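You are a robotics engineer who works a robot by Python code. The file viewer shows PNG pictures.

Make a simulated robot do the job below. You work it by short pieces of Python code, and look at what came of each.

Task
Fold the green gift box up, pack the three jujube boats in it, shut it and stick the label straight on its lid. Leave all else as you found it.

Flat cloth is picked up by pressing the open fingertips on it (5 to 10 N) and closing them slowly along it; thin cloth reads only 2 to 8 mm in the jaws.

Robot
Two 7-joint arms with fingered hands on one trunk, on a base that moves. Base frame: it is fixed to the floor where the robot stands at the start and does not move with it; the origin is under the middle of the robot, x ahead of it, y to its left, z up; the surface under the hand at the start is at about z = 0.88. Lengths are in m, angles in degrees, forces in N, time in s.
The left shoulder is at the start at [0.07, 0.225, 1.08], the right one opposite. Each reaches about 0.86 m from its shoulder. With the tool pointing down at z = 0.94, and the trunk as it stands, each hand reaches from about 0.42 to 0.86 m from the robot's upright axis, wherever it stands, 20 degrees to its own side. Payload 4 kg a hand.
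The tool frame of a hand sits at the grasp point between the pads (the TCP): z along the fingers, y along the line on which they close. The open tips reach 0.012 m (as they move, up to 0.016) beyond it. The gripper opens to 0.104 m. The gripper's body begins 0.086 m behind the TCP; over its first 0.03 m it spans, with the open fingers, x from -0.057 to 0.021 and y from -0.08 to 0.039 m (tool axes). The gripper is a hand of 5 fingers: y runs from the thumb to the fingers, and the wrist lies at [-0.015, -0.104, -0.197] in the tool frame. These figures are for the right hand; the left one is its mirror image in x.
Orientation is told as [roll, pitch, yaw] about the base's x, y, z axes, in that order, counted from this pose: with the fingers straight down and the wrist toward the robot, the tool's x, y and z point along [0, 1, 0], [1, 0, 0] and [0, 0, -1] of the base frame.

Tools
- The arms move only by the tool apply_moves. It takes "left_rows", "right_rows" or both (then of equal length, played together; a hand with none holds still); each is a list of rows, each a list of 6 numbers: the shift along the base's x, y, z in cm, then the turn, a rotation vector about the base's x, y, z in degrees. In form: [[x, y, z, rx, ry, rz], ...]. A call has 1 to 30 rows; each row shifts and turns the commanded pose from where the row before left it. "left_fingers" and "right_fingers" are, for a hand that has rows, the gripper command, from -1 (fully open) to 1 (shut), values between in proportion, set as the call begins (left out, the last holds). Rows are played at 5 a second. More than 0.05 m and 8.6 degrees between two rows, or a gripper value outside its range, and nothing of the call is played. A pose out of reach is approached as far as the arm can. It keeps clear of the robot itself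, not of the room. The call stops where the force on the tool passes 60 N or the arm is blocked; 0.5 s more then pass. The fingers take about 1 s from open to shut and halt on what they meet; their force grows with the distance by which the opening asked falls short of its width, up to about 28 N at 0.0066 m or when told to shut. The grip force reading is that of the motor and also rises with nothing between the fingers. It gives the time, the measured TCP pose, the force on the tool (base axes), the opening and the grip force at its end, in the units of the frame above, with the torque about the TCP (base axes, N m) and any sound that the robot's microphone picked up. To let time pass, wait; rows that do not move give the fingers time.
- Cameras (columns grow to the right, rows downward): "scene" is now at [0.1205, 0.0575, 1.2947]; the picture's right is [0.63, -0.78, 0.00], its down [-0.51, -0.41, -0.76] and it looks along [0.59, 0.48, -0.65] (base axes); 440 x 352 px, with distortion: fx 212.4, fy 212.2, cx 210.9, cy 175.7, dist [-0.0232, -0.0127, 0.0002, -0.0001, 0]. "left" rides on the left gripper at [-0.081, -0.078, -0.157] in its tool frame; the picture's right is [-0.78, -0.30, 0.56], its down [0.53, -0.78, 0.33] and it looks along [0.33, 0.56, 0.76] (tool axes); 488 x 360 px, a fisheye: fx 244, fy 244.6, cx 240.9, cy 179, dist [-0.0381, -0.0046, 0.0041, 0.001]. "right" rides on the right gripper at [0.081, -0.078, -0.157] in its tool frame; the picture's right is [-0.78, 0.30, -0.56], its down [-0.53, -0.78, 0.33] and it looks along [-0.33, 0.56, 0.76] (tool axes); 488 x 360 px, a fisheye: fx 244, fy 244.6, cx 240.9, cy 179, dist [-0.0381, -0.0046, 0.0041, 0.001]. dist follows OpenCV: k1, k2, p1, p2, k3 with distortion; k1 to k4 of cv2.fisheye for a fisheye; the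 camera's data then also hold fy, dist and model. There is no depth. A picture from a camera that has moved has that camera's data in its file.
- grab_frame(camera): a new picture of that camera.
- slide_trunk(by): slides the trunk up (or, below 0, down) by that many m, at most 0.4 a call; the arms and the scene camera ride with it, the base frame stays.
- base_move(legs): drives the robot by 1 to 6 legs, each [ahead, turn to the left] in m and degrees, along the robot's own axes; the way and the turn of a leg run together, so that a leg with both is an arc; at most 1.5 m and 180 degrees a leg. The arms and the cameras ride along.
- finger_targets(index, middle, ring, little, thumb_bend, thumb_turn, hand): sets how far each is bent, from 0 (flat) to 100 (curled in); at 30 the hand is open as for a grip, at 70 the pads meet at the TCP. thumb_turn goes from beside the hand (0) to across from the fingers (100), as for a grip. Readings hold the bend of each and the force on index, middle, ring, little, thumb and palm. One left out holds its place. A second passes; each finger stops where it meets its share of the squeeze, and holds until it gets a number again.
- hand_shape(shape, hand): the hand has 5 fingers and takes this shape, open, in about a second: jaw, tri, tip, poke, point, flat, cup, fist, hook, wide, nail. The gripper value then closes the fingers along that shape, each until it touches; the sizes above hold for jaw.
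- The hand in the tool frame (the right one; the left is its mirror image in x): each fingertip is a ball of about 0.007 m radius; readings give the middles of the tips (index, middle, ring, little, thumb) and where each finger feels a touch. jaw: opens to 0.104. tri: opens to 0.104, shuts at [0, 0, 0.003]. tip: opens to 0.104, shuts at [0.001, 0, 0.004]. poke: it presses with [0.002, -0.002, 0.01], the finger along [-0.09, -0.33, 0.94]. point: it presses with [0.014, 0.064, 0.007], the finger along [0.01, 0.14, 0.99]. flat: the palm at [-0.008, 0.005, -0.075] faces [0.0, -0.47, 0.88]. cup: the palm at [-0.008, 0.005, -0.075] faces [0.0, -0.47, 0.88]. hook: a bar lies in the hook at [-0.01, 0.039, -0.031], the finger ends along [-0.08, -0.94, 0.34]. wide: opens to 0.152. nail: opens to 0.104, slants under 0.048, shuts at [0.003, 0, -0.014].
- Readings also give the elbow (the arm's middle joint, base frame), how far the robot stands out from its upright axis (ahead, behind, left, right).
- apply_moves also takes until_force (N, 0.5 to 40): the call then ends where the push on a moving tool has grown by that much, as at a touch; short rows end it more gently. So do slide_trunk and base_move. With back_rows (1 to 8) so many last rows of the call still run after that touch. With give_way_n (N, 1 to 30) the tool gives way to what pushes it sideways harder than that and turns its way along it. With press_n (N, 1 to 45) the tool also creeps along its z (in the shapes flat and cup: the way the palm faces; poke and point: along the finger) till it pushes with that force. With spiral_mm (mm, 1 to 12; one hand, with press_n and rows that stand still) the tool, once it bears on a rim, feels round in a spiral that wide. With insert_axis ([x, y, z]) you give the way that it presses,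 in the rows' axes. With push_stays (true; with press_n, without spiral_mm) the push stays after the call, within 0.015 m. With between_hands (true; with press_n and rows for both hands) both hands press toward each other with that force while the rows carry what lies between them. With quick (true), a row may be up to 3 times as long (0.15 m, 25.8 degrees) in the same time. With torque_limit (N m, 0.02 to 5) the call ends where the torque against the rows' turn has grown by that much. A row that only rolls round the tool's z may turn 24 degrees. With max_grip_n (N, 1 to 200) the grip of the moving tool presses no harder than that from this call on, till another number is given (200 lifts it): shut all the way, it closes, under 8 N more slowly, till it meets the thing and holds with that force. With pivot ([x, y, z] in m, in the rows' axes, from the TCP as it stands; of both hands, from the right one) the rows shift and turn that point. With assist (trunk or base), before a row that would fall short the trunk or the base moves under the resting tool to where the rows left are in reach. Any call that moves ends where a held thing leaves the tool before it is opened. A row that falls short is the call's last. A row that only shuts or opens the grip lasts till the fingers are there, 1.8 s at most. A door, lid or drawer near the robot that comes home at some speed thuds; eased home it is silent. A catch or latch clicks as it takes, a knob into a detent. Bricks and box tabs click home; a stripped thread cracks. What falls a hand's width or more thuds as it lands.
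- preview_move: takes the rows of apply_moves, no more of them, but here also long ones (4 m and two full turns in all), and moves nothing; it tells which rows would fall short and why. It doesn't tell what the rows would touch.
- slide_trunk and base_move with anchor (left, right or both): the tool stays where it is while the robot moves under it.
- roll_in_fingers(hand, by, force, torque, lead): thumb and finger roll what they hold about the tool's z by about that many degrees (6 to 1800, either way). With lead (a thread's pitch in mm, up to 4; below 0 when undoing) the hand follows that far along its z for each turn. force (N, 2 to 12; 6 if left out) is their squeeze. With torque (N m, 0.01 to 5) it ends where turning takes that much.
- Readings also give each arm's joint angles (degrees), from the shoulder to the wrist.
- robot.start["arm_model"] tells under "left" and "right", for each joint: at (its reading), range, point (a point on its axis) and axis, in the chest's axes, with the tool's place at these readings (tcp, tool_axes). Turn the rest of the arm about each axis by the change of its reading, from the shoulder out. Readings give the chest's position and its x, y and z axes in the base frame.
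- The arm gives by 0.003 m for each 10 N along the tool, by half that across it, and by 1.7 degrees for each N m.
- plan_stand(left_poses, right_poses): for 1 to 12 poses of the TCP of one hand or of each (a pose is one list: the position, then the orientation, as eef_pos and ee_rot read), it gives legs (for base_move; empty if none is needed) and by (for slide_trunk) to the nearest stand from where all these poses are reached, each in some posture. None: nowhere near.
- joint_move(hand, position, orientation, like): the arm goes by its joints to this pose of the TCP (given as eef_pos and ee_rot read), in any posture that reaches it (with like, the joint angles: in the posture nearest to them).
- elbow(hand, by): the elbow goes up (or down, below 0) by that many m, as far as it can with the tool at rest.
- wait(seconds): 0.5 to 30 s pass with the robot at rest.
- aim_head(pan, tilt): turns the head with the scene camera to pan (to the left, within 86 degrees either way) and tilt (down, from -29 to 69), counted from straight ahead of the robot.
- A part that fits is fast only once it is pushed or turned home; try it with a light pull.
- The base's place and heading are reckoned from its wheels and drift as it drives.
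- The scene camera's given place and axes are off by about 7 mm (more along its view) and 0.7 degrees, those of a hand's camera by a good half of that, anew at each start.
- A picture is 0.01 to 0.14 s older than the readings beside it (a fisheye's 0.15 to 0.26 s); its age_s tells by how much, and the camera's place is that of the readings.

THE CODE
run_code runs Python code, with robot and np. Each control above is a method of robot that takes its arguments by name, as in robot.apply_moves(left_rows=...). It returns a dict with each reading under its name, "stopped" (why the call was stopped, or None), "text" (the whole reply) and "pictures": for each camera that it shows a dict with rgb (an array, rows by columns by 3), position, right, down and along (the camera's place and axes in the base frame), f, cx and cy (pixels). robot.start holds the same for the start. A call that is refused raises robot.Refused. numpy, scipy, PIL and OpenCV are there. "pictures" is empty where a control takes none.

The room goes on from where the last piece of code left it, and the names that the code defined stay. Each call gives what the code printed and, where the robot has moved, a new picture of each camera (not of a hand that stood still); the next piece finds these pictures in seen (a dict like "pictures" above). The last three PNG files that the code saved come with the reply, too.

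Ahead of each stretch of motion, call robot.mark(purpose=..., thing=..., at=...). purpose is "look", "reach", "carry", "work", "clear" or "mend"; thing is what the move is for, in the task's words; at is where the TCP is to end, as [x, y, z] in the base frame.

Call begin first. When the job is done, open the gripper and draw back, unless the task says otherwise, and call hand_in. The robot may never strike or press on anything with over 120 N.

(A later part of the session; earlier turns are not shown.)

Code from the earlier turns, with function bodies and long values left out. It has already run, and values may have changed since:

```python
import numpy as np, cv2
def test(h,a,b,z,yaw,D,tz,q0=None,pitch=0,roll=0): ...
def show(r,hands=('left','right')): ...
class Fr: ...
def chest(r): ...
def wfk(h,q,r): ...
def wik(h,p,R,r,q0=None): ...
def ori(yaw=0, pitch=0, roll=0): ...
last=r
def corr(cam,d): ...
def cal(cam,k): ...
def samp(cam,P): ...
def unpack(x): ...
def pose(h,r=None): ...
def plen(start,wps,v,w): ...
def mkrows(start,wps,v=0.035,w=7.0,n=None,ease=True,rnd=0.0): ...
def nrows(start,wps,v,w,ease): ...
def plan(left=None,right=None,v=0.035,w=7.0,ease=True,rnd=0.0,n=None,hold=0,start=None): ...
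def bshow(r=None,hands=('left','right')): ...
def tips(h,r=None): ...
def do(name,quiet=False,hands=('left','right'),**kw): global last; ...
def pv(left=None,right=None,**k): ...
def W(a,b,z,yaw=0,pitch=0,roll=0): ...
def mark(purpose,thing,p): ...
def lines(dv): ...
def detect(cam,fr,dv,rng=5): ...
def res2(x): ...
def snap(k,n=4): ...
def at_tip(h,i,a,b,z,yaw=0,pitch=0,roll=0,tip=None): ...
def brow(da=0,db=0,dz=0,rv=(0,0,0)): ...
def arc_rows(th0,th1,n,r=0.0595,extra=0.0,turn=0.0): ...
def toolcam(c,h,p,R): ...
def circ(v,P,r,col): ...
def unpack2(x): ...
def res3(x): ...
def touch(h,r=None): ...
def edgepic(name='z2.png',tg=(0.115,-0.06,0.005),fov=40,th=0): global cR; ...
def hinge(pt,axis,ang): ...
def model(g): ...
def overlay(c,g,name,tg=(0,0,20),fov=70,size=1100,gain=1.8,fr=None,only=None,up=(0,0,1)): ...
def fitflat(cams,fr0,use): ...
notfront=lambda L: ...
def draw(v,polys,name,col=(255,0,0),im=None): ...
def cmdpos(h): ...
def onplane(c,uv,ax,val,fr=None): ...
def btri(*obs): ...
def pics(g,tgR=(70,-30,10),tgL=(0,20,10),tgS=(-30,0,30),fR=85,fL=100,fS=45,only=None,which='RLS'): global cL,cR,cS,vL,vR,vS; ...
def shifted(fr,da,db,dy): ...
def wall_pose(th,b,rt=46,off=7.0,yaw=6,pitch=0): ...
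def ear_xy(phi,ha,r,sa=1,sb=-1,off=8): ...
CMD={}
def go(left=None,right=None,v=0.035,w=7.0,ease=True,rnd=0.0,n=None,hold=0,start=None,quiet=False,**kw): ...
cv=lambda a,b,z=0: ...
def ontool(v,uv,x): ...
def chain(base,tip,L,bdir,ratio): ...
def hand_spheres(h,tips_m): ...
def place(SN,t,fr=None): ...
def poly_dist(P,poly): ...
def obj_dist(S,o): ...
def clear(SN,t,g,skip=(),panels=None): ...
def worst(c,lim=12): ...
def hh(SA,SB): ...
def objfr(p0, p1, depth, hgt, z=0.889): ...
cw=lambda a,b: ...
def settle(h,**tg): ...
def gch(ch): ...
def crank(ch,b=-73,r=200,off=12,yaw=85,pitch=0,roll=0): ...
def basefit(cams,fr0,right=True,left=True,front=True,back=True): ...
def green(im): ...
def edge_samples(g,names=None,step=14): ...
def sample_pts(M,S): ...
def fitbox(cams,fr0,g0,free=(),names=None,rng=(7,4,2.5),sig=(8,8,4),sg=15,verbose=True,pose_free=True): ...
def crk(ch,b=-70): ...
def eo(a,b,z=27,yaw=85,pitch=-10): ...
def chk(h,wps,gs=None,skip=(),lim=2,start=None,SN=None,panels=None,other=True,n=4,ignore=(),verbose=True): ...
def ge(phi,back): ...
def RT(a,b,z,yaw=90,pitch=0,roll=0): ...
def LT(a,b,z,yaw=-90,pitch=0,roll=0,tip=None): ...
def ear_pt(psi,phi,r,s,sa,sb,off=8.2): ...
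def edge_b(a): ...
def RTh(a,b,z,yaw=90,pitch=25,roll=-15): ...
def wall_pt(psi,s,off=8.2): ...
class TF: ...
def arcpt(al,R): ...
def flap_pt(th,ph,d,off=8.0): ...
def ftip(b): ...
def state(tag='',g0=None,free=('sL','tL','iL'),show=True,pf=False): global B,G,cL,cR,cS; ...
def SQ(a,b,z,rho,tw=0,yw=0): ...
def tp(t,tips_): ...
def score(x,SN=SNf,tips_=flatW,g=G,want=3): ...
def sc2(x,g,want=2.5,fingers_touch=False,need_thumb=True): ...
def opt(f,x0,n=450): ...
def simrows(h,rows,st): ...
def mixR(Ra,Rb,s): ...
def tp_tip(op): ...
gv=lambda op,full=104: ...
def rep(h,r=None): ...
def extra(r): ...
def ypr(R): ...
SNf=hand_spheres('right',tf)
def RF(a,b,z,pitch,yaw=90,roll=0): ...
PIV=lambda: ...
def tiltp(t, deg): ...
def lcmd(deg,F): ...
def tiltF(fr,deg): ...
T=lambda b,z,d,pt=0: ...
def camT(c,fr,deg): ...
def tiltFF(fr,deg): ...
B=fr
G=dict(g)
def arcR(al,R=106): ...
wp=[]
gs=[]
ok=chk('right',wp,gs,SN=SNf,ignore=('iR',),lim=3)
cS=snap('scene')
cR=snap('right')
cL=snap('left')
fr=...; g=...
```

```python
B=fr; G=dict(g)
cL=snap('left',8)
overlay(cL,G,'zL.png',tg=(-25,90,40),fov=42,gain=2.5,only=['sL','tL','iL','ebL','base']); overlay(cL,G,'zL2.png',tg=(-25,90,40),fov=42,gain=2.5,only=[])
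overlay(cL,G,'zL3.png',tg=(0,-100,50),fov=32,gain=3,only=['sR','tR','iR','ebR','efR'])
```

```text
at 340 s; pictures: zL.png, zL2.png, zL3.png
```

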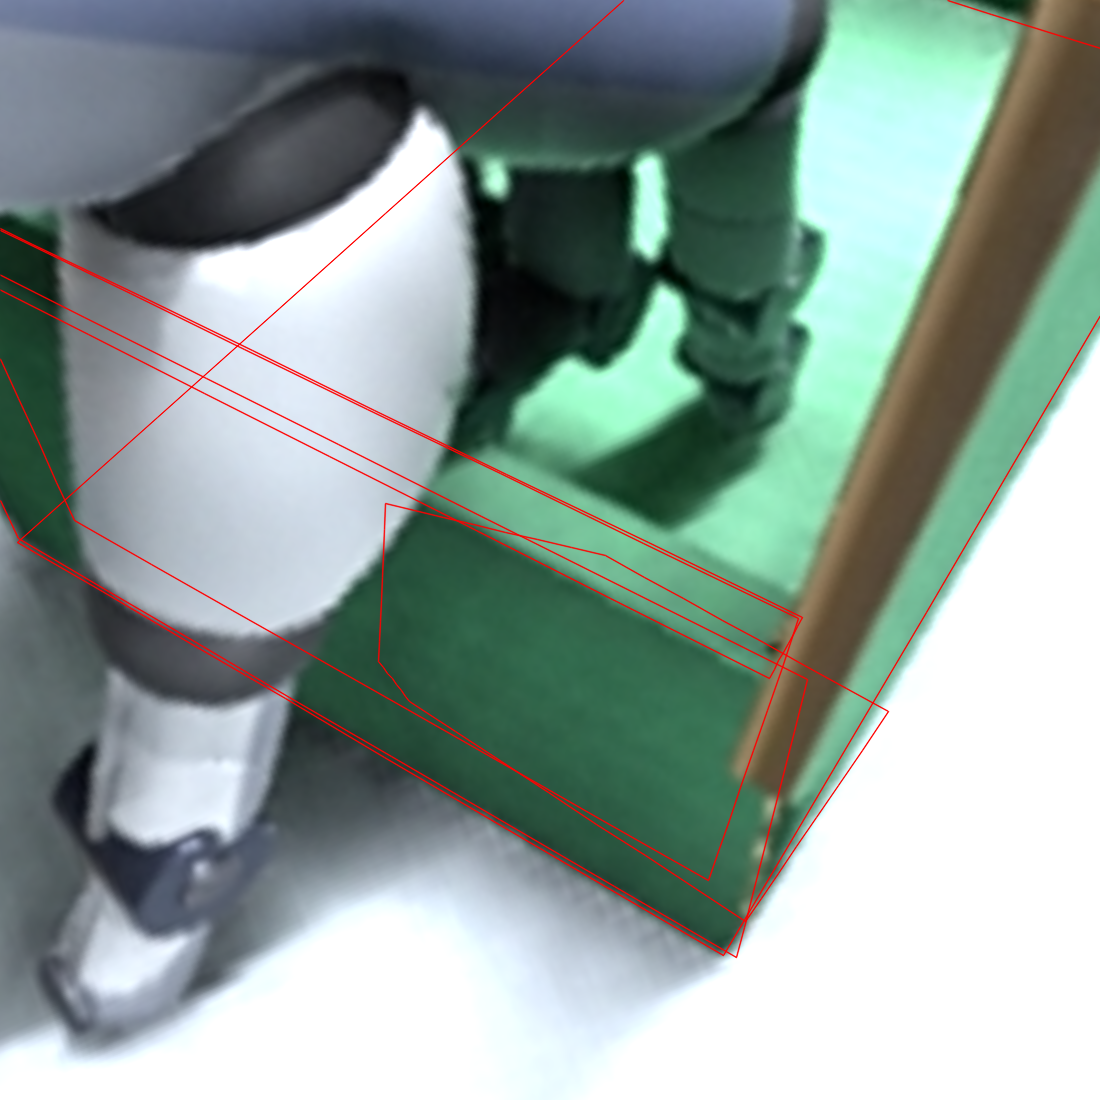

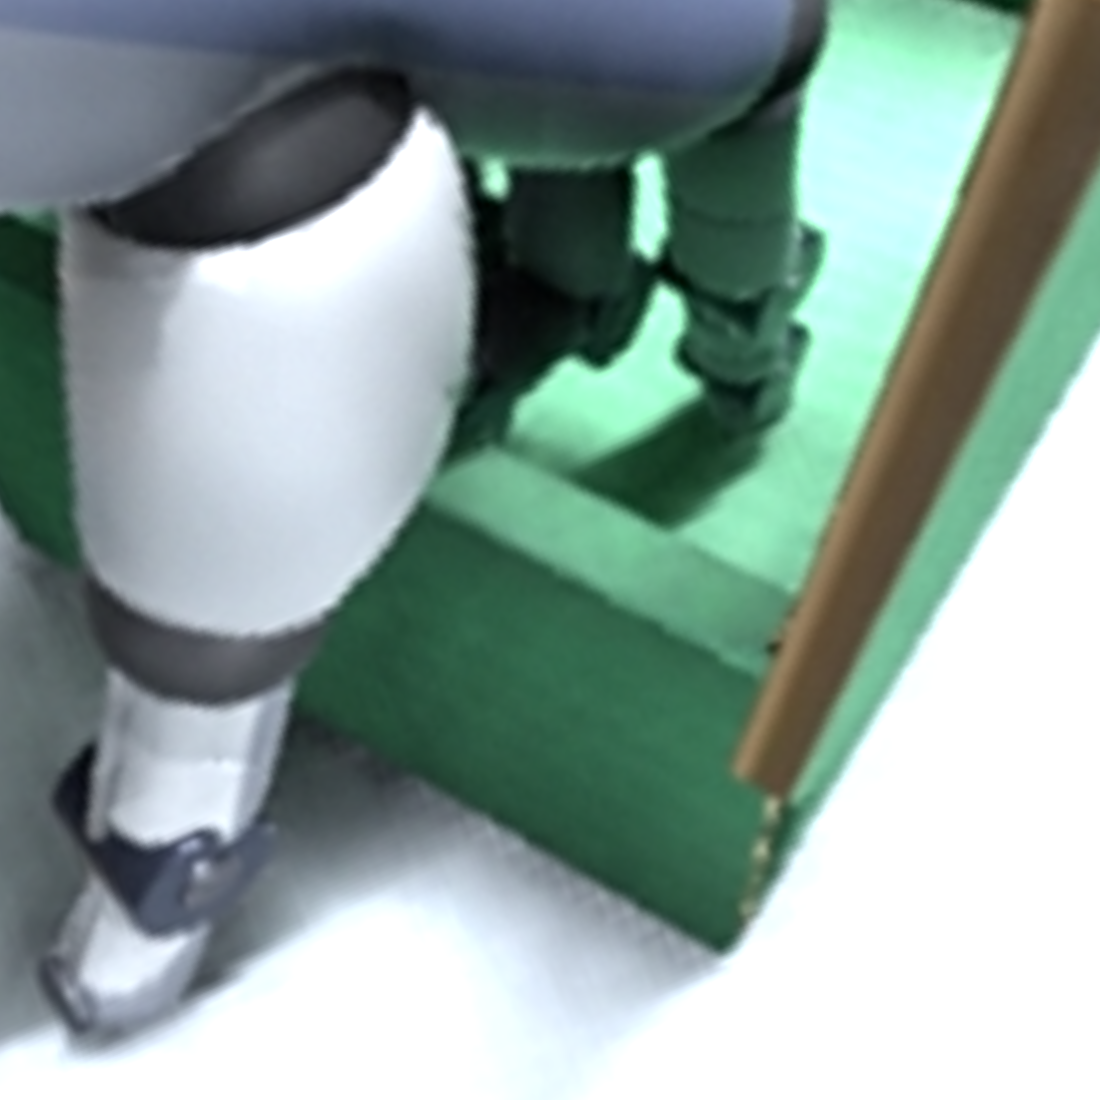

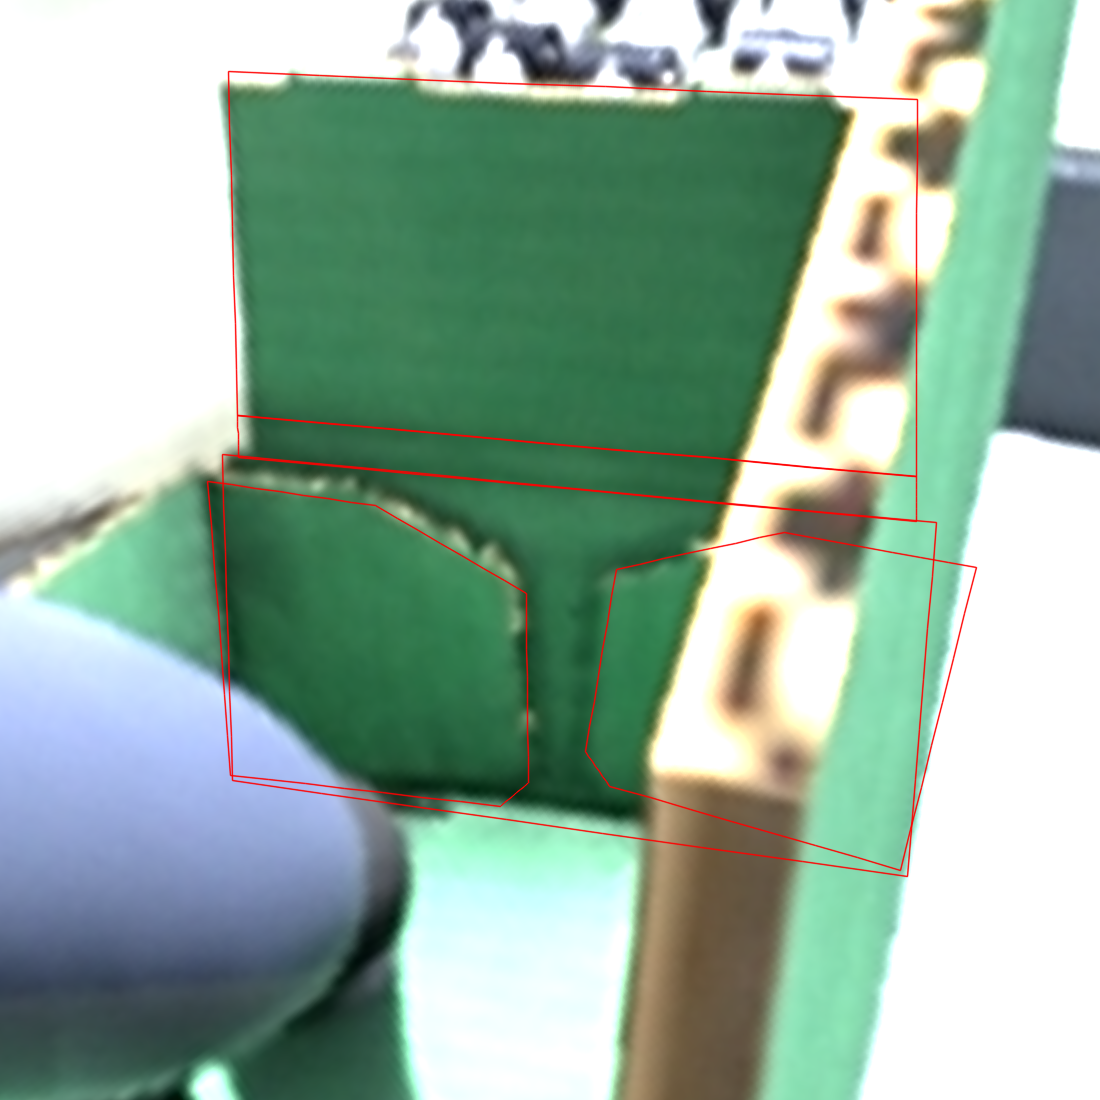

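```python
G.update(back=83,lid=2)
def tpR(op):
    return np.array([[0,op/2000+0.007,0.004],[-0.0092,-0.0039,-0.0472],[-0.0253,-0.0072,-0.0556],[-0.036,-0.0078,-0.0615],[0,-op/2000-0.0075,0.003]])
SR70=hand_spheres('right',tpR(70)); ti70=tpR(70)[0]
def RP(a,b,z,pitch,yaw=90,roll=0): return at_tip('right',0,a,b,z,yaw,pitch,roll,tip=ti70)
print(worst(clear(hand_spheres('right',tpR(104)),pose('right'),dict(G,sR=62,tR=0),(),None),15))
wpA=[];gA=[]
for al,pt,yw in [(58,-28,87),(68,-35,88),(79,-35,89)]:
    b,z=arcR(al,104); wpA.append(RP(-8,b,z,pt,yw)); gA.append(dict(G,sR=max(al,62),tR=0))
wpB=[];gB=[]
for ph,pt in [(5,-35),(30,-35),(55,-32),(80,-24),(100,-14),(122,-4)]:
    b,z=flap_pt(87,ph,41); wpB.append(RP(-7,-b,z,pt)); gB.append(dict(G,sR=87,tR=ph/2,iR=ph/2))
for p,g_ in zip(wpA+wpB,gA+gB):
    print((B.l(p[0])*1000).round(0),worst(clear(SR70,p,g_,(),None),22),round(hh(place(SR70,p),place(hand_spheres('left',last['left_fingertips']),pose('left')))[0]))
print(pv(right=wpA+wpB)['text'][:200])
for b,z in [(-90,43),(-100,30)]: print(worst(clear(hand_spheres('right',tpR(20)),W(-7,b,z,90,0,0),dict(G,sR=90,tR=90,iR=90),(),None),30))
```

```text
{'iR': (-4.2, 'index3'), 'tR': (9.8, 'index3')}
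[ -10. -205.   68.] {'iR': (2.0, 'index2')} 184
[  -9. -187.   72.] {'iR': (-1.3, 'index2')} 172
[  -9. -168.   80.] {'iR': (1.8, 'index3')} 156
[  -7. -150.   87.] {'iR': (1.5, 'index3')} 140
[  -7. -130.   86.] {'iR': (2.0, 'index3')} 121
[  -7. -114.   79.] {'iR': (2.3, 'index3')} 102
[  -7. -104.   69.] {'iR': (2.5, 'index3')} 87
[  -7. -101.   61.] {'iR': (2.5, 'index3')} 78
[  -7. -103.   51.] {'iR': (2.4, 'index3'), 'shelf': (13.1, 'wrist'), 'tR': (13.5, 'middle2'), 'sR': (17.0, 'middle2')} 73
every row is in reach
right fingertips at the last pose, as now bent (base frame): [[0.553, 0.363, 0.975], [0.569, 0.382, 0.968], [0.592, 0.385, 0.974], [0.622, 0.374, 0.984], [0.546, 0.314, 0.994]]
every row is in reach
right fingertips at the last pose, as now bent (base frame): [[0.553, 0.363, 0.975], [0.569, 0.382, 0.968], [0.592, 0.385, 0.974], [0.622, 0.374, 0.984], [0.546, 0.314, 0.994]]
{'sR': (-2.9, 'thumb3'), 'ebR': (-1.3, 'thumb3'), 'tR': (0.1, 'thumb3'), 'iR': (2.5, 'thumb3'), 'efR': (5.1, 'thumb3'), 'shelf': (18.5, 'wrist')}
{'iR': (-4.8, 'middle2'), 'tR': (-4.2, 'middle2'), 'sR': (-1.0, 'middle2'), 'ebR': (8.5, 'thumb3'), 'efR': (10.0, 'ring2'), 'base': (18.5, 'index3'), 'table': (21.7, 'index3'), 'front': (22.9, 'little1'), 'shelf': (28.1, 'wrist')}
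at 340 s; pictures: scene
```

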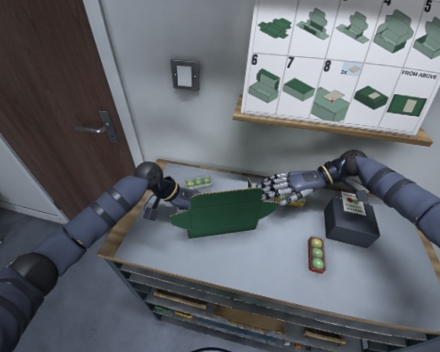

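```python
mark('work','right side wall of the green gift box',wpB[2])
r=do('hand_shape',quiet=True,shape='tip',hand='right'); print(tips('right')[[0,4]],last['right_finger forces'])
r=go(right=wpA+wpB[:3],v=0.014,w=5,quiet=True,right_fingers=gv(70),max_grip_n=200); rep('right'); print(tips('right')[[0,4]],touch('right')); rep('left')
cS=snap('scene'); cR=snap('right'); cL=snap('left')
g=dict(G,sR=87,tR=28,iR=28)
overlay(cL,g,'zL.png',tg=(0,-90,60),fov=40,gain=2.5,only=['sR','tR','iR','ebR','efR']); overlay(cR,g,'zR.png',tg=(-20,-90,60),fov=75)
```

```text
[[ -18.9 -144.9   72.7]
 [ -35.  -247.    33.9]] [0.3, 0.1, 0.0, 0.0, 0.1, 0.0]
right tcp [  -7.8 -113.3   78.9] F [ 0.3 -2.   1. ] gap 0.0743 ff [1.9, 0.0, 0.0, 0.0, 0.0, 0.0] stop None
[[  -7.6  -74.    98.2]
 [  -7.9 -148.2   53.4]] [(0, 'box', [-12.1, -66.7, 94.1], 'rel', [-4.4, 7.3, -4.0])]
left tcp [-9.8 82.5  6.8] F [-1.   5.6 12.6] gap 0.0999 ff [12.3, 0.0, 0.0, 0.0, 0.2, 0.1] stop None
at 344 s; pictures: scene, right, zL.png, zR.png
```

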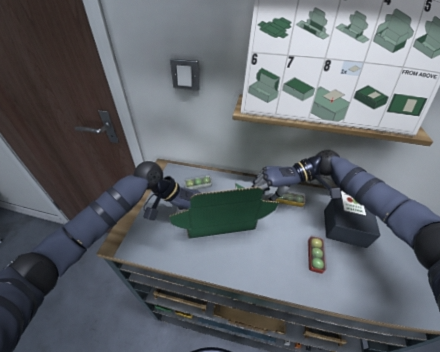

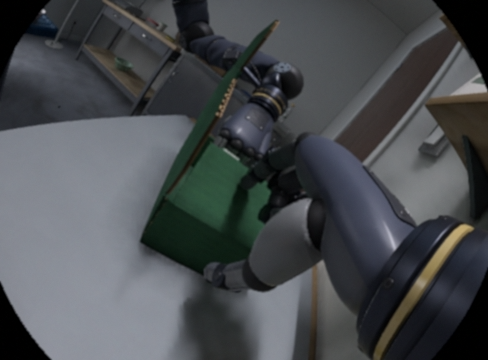

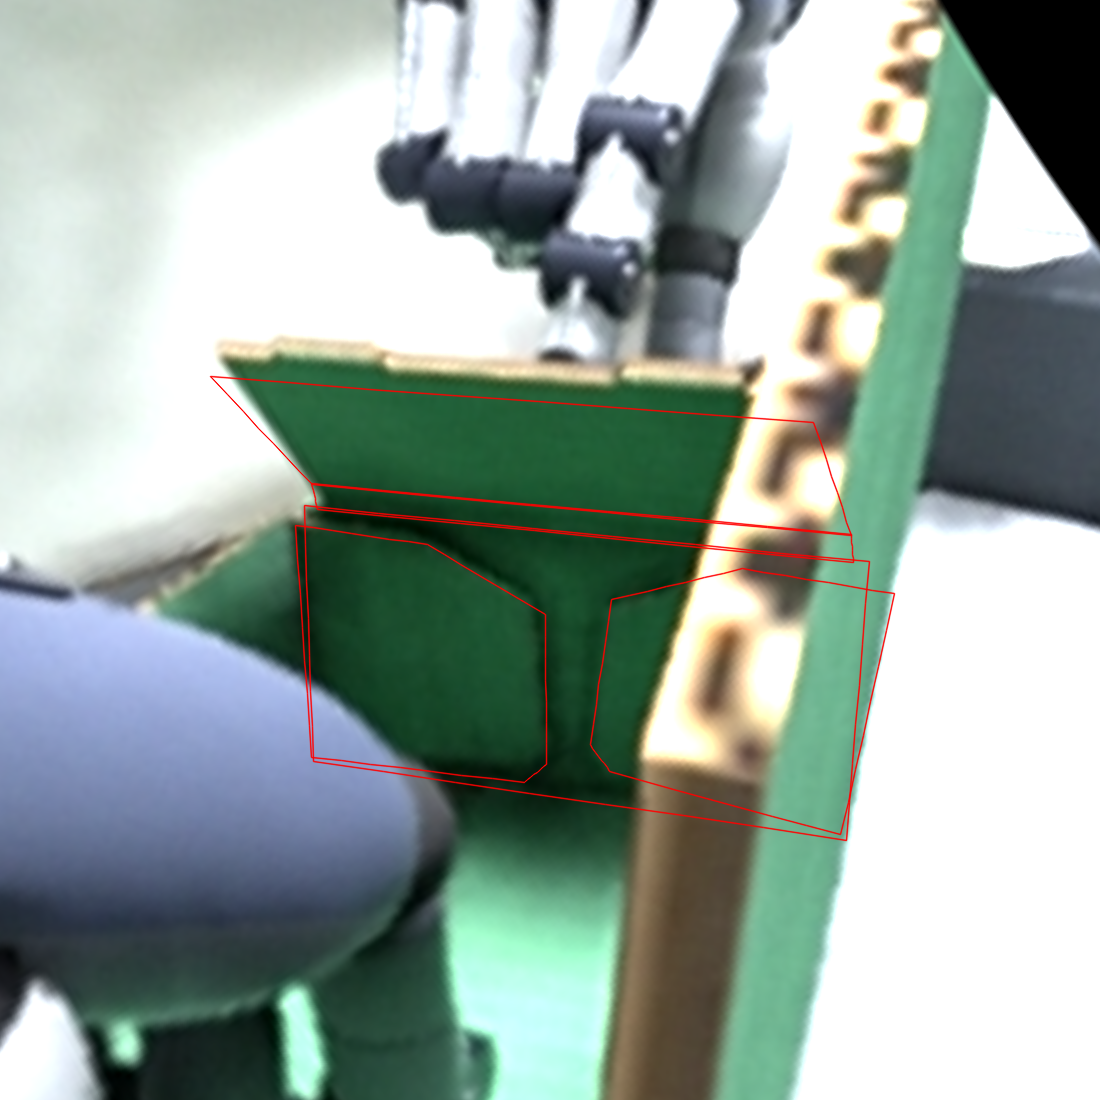

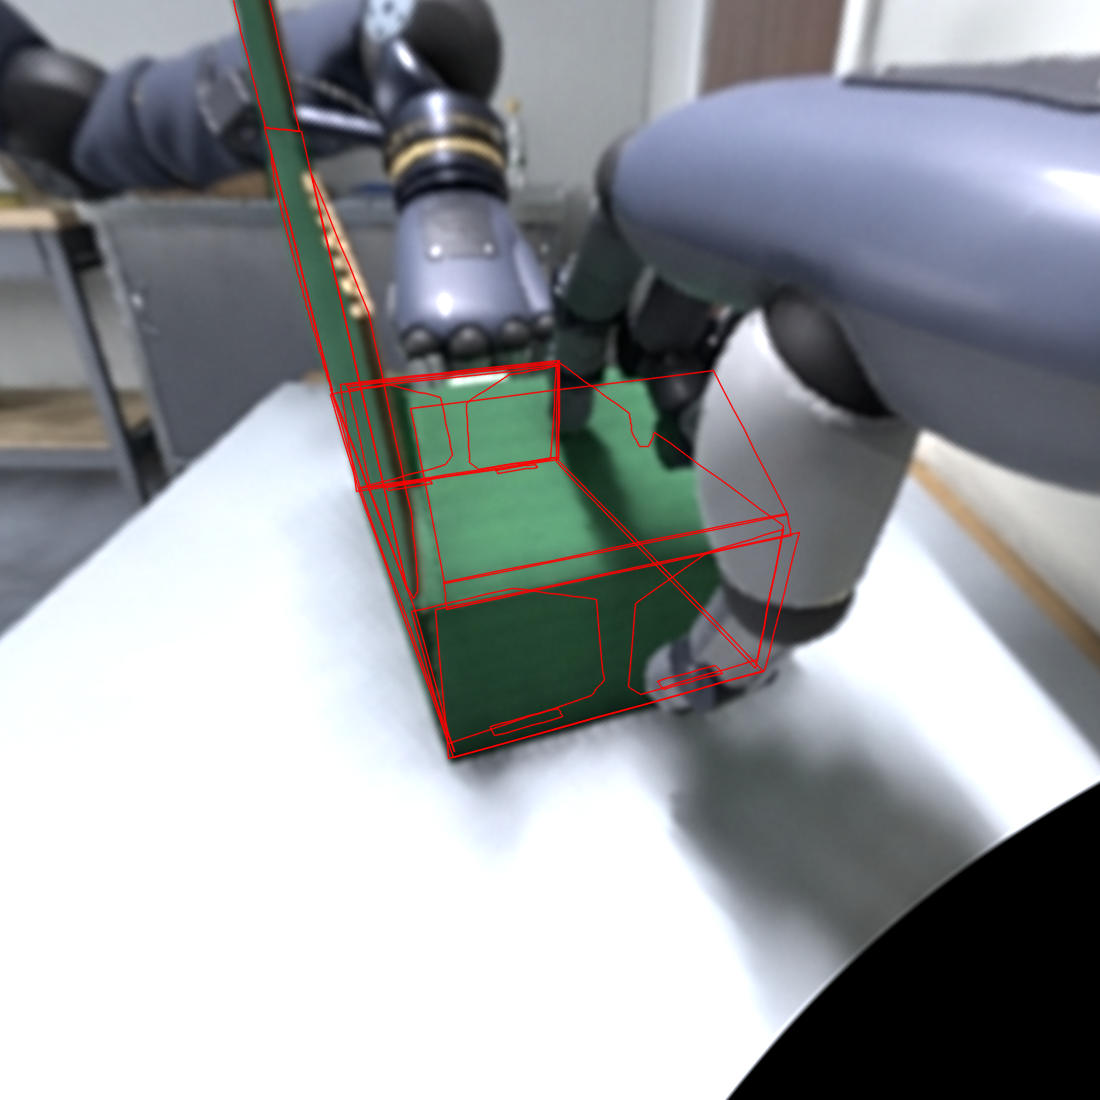

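```python
mark('work','right side wall of the green gift box',wpB[-1])
r=go(right=wpB[3:],v=0.012,w=5,quiet=True); rep('right'); print(tips('right')[[0,4]],touch('right')); rep('left')
cR=snap('right'); cL=snap('left')
g=dict(G,sR=87,tR=60,iR=60)
overlay(cL,g,'zL.png',tg=(0,-90,45),fov=36,gain=2.5,only=['sR','tR','iR']); overlay(cR,g,'zR.png',tg=(-20,-90,45),fov=65)
```

```text
right tcp [  -3.8 -104.9   51.7] F [0.7 2.2 2.2] gap 0.0697 ff [2.5, 0.0, 0.1, 0.0, 0.0, 0.1] stop None
[[  -4.6  -61.8   50.3]
 [  -3.7 -147.7   46. ]] [(0, 'box', [-3.1, -64.0, 44.7], 'rel', [1.5, -2.2, -5.6])]
left tcp [-9.7 82.4  6.8] F [-0.1  5.  12.1] gap 0.0999 ff [11.9, 0.0, 0.0, 0.1, 0.2, 0.0] stop None
at 346 s; pictures: scene, right, zL.png, zR.png
```

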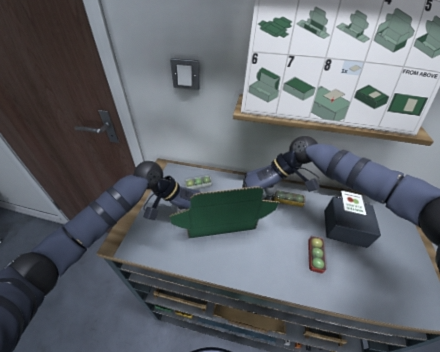

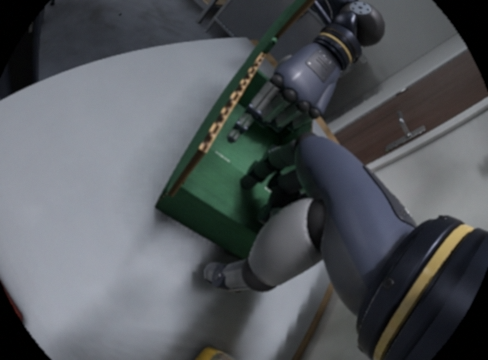

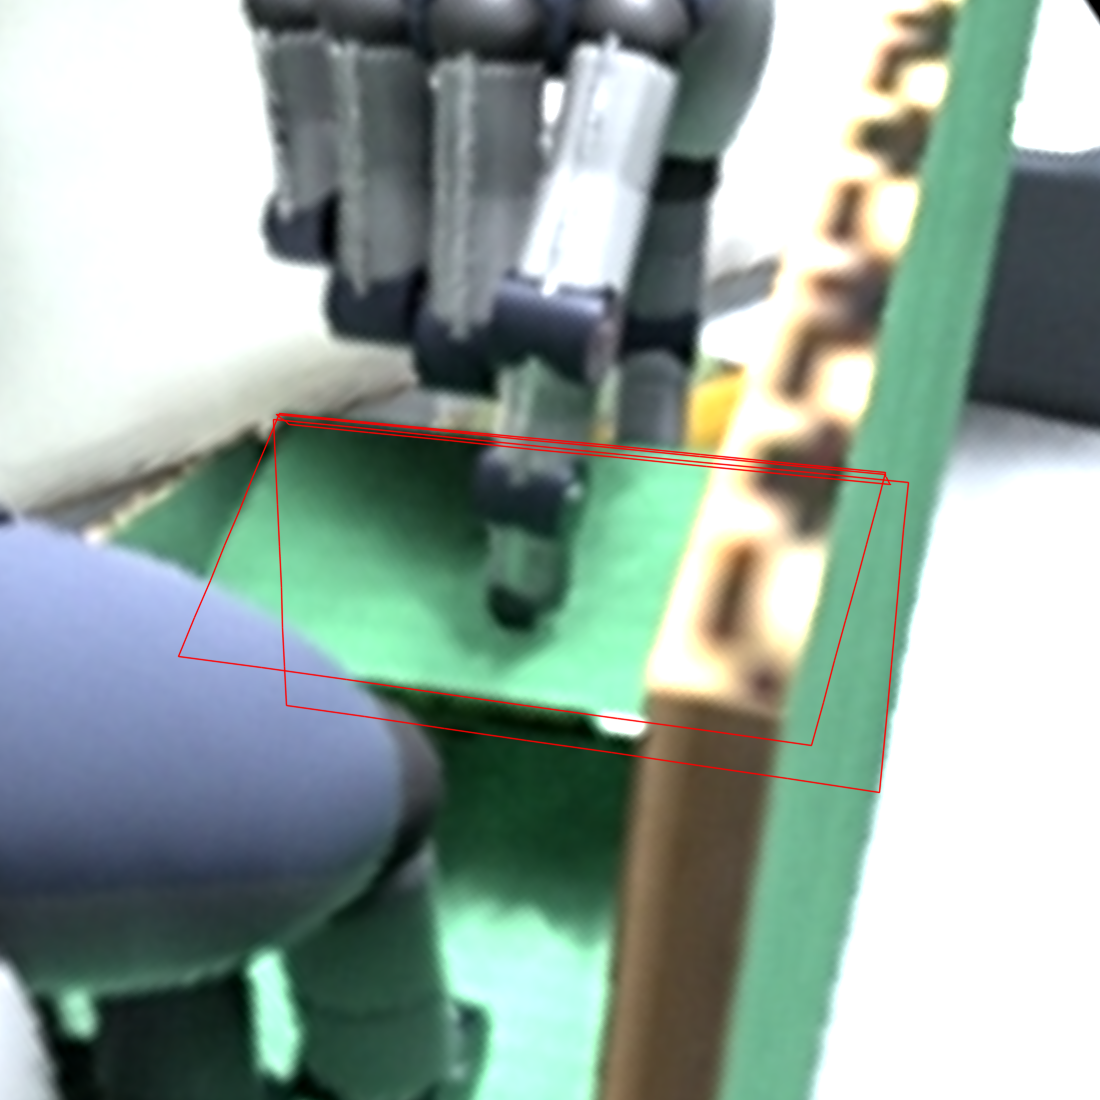

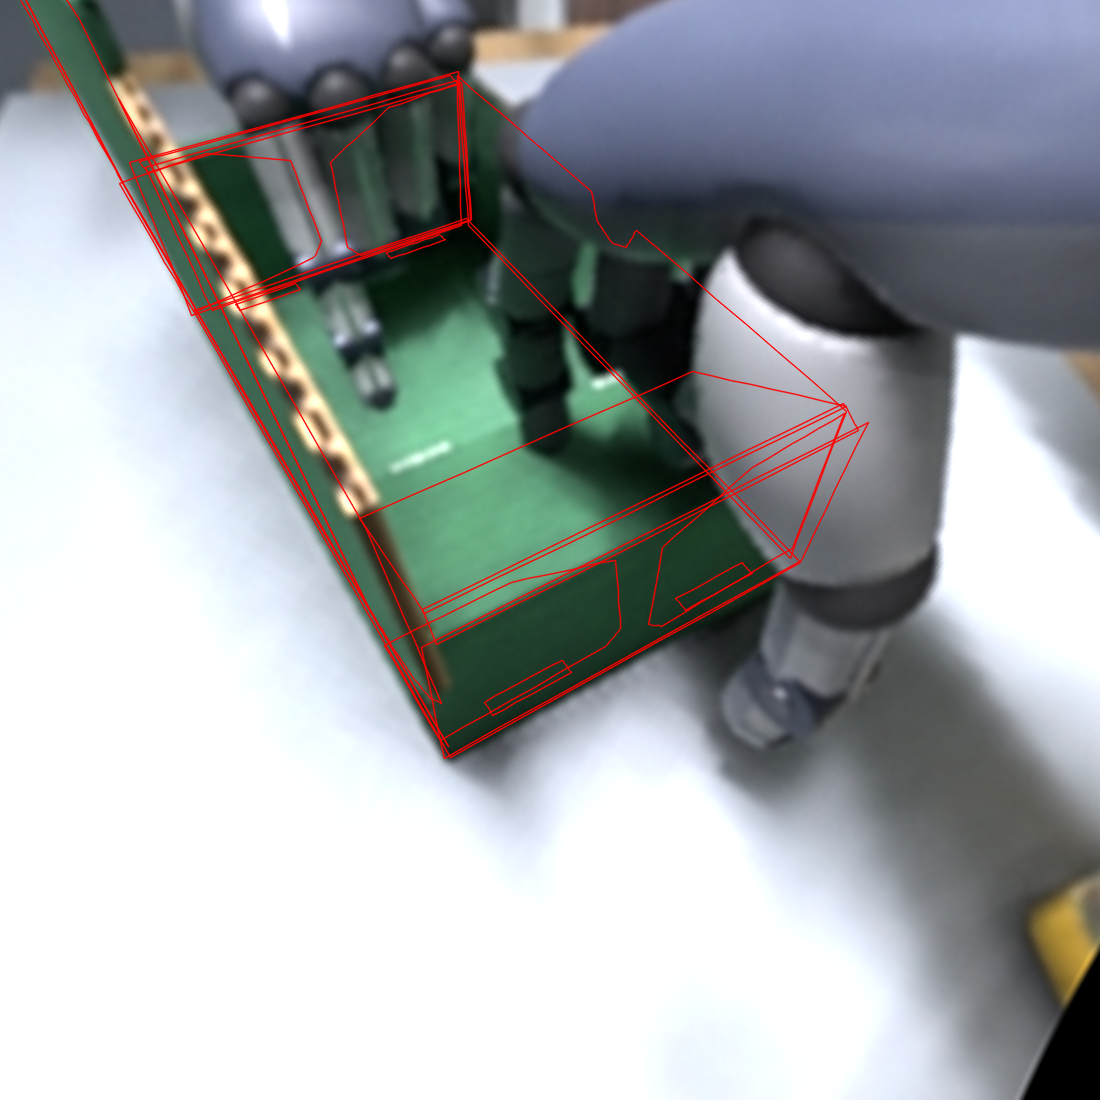

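```python
CMD['right']=(cmdpos('right')[0],pose('right')[1]); print((B.l(CMD['right'][0])*1000).round(1))
mark('work','right side wall of the green gift box',W(-7,-100,30,90,0,0))
r=go(right=[W(-7,-90,43,90,0,0)],start='cmd',n=3,quiet=True,right_fingers=gv(39),max_grip_n=14)
rep('right'); print(tips('right')[[0,4]])
if last['right_finger forces'][0]<6 and abs(last['right_ft_force'][2])<6:
    r=go(right=[W(-7,-98,37,90,0,0)],start='cmd',n=3,quiet=True,right_fingers=gv(23))
    rep('right'); print(tips('right')[[0,4]],touch('right')); rep('left')
cR=snap('right'); cL=snap('left')
g=dict(G,sR=90,tR=85,iR=85)
overlay(cL,g,'zL.png',tg=(0,-90,35),fov=36,gain=2.5,only=['sR','tR','iR']); overlay(cR,g,'zR.png',tg=(-20,-90,40),fov=60)
```

```text
[  -4.8 -104.4   52.2]
right tcp [ -7.5 -89.5  42.5] F [0.4 0.9 1.6] gap 0.042 ff [2.6, 0.1, 0.1, 0.0, 0.8, 0.0] stop None
[[  -7.   -62.5   39.1]
 [  -7.5 -114.5   40.8]]
right tcp [ -6.1 -96.5  37.7] F [0.7 2.5 0.4] gap 0.0326 ff [3.0, 0.1, 0.1, 0.0, 0.3, 0.1] stop None
[[  -6.8  -73.3   35.3]
 [  -5.9 -114.2   35.5]] [(0, 'box', [-7.1, -77.5, 31.3], 'rel', [-0.3, -4.2, -4.0])]
left tcp [-9.6 82.5  6.7] F [ 0.1  3.2 12.6] gap 0.0999 ff [11.6, 0.1, 0.0, 0.1, 0.2, 0.0] stop None
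at 348 s; pictures: scene, right, zL.png, zR.png
```

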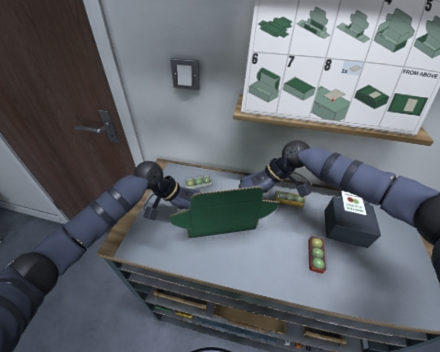

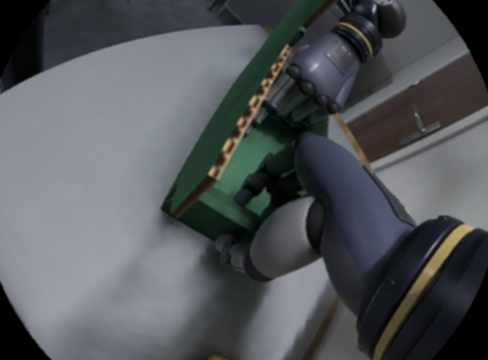

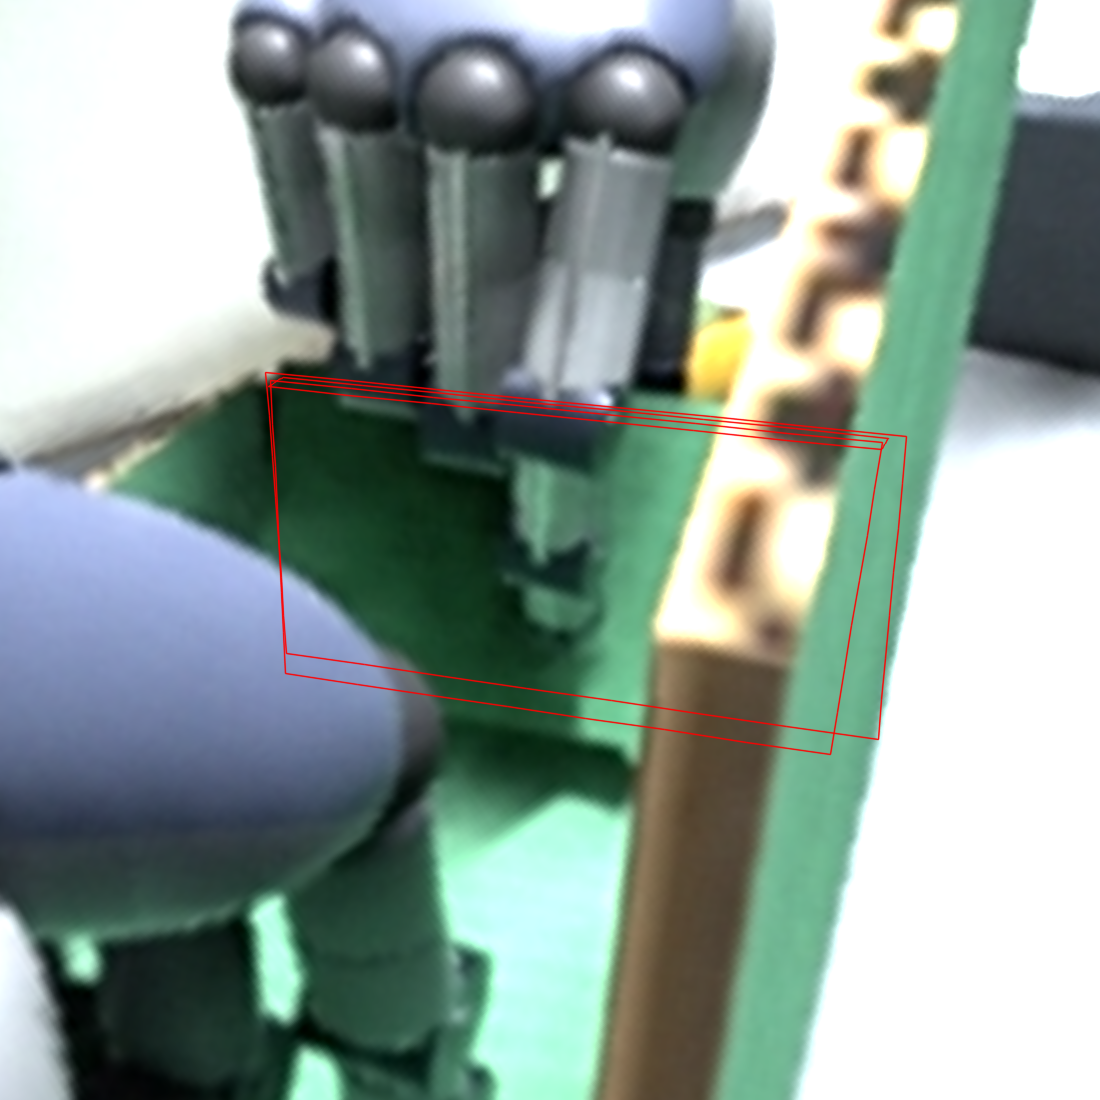

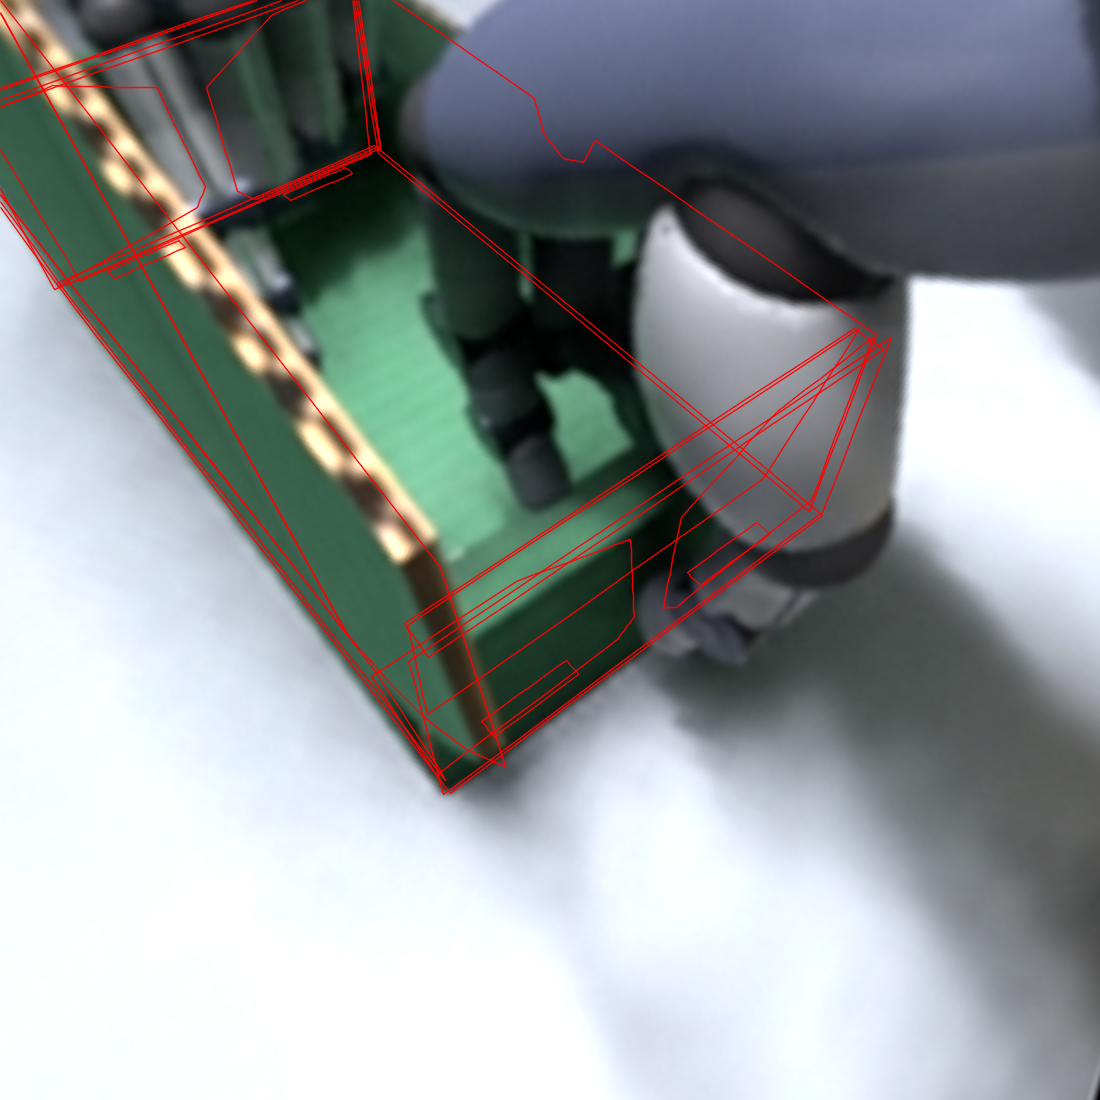

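```python
r=go(right=[W(-7,-99.5,31,90,0,0)],start='cmd',n=2,hold=4,quiet=True,right_fingers=1.0,max_grip_n=24)
rep('right'); print(tips('right')[[0,4]],touch('right')); rep('left')
```

```text
right tcp [ -6.9 -97.2  30.2] F [-0.   0.4  2.5] gap 0.0212 ff [8.7, 0.1, 0.0, 0.0, 7.7, 0.0] stop None
[[  -7.3  -80.8   27.7]
 [  -6.5 -111.2   27.6]] [(0, 'box', [-8.0, -85.2, 24.6], 'rel', [-0.7, -4.4, -3.1]), (4, 'box', [-6.6, -104.6, 28.0], 'rel', [-0.1, 6.6, 0.4])]
left tcp [-8.7 82.5  6.1] F [-0.5  5.1 12.7] gap 0.0999 ff [12.1, 0.1, 0.1, 0.0, 0.4, 0.0] stop None
at 350 s; pictures: scene, right
```

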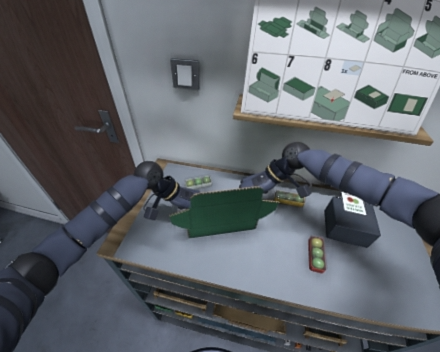

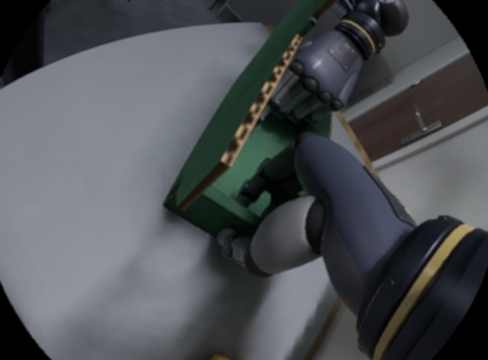

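```python
print(last['right_gripper_force'],last['right_bend'])
cR=snap('right',6); cL=snap('left',6)
g=dict(G,sR=90,tR=75,iR=87)
overlay(cL,g,'zL.png',tg=(0,-90,30),fov=30,gain=3.5,only=[]); overlay(cL,g,'zL2.png',tg=(0,-90,30),fov=30,gain=3.5,only=['sR','tR','iR','slotR1','slotR-1']); overlay(cR,g,'zR.png',tg=(-25,-95,40),fov=45,gain=2.5)
```

```text
12.8 [63.0, 97.0, 98.0, 99.0, 63.0, 100.0]
at 350 s; pictures: zL.png, zL2.png, zR.png
```

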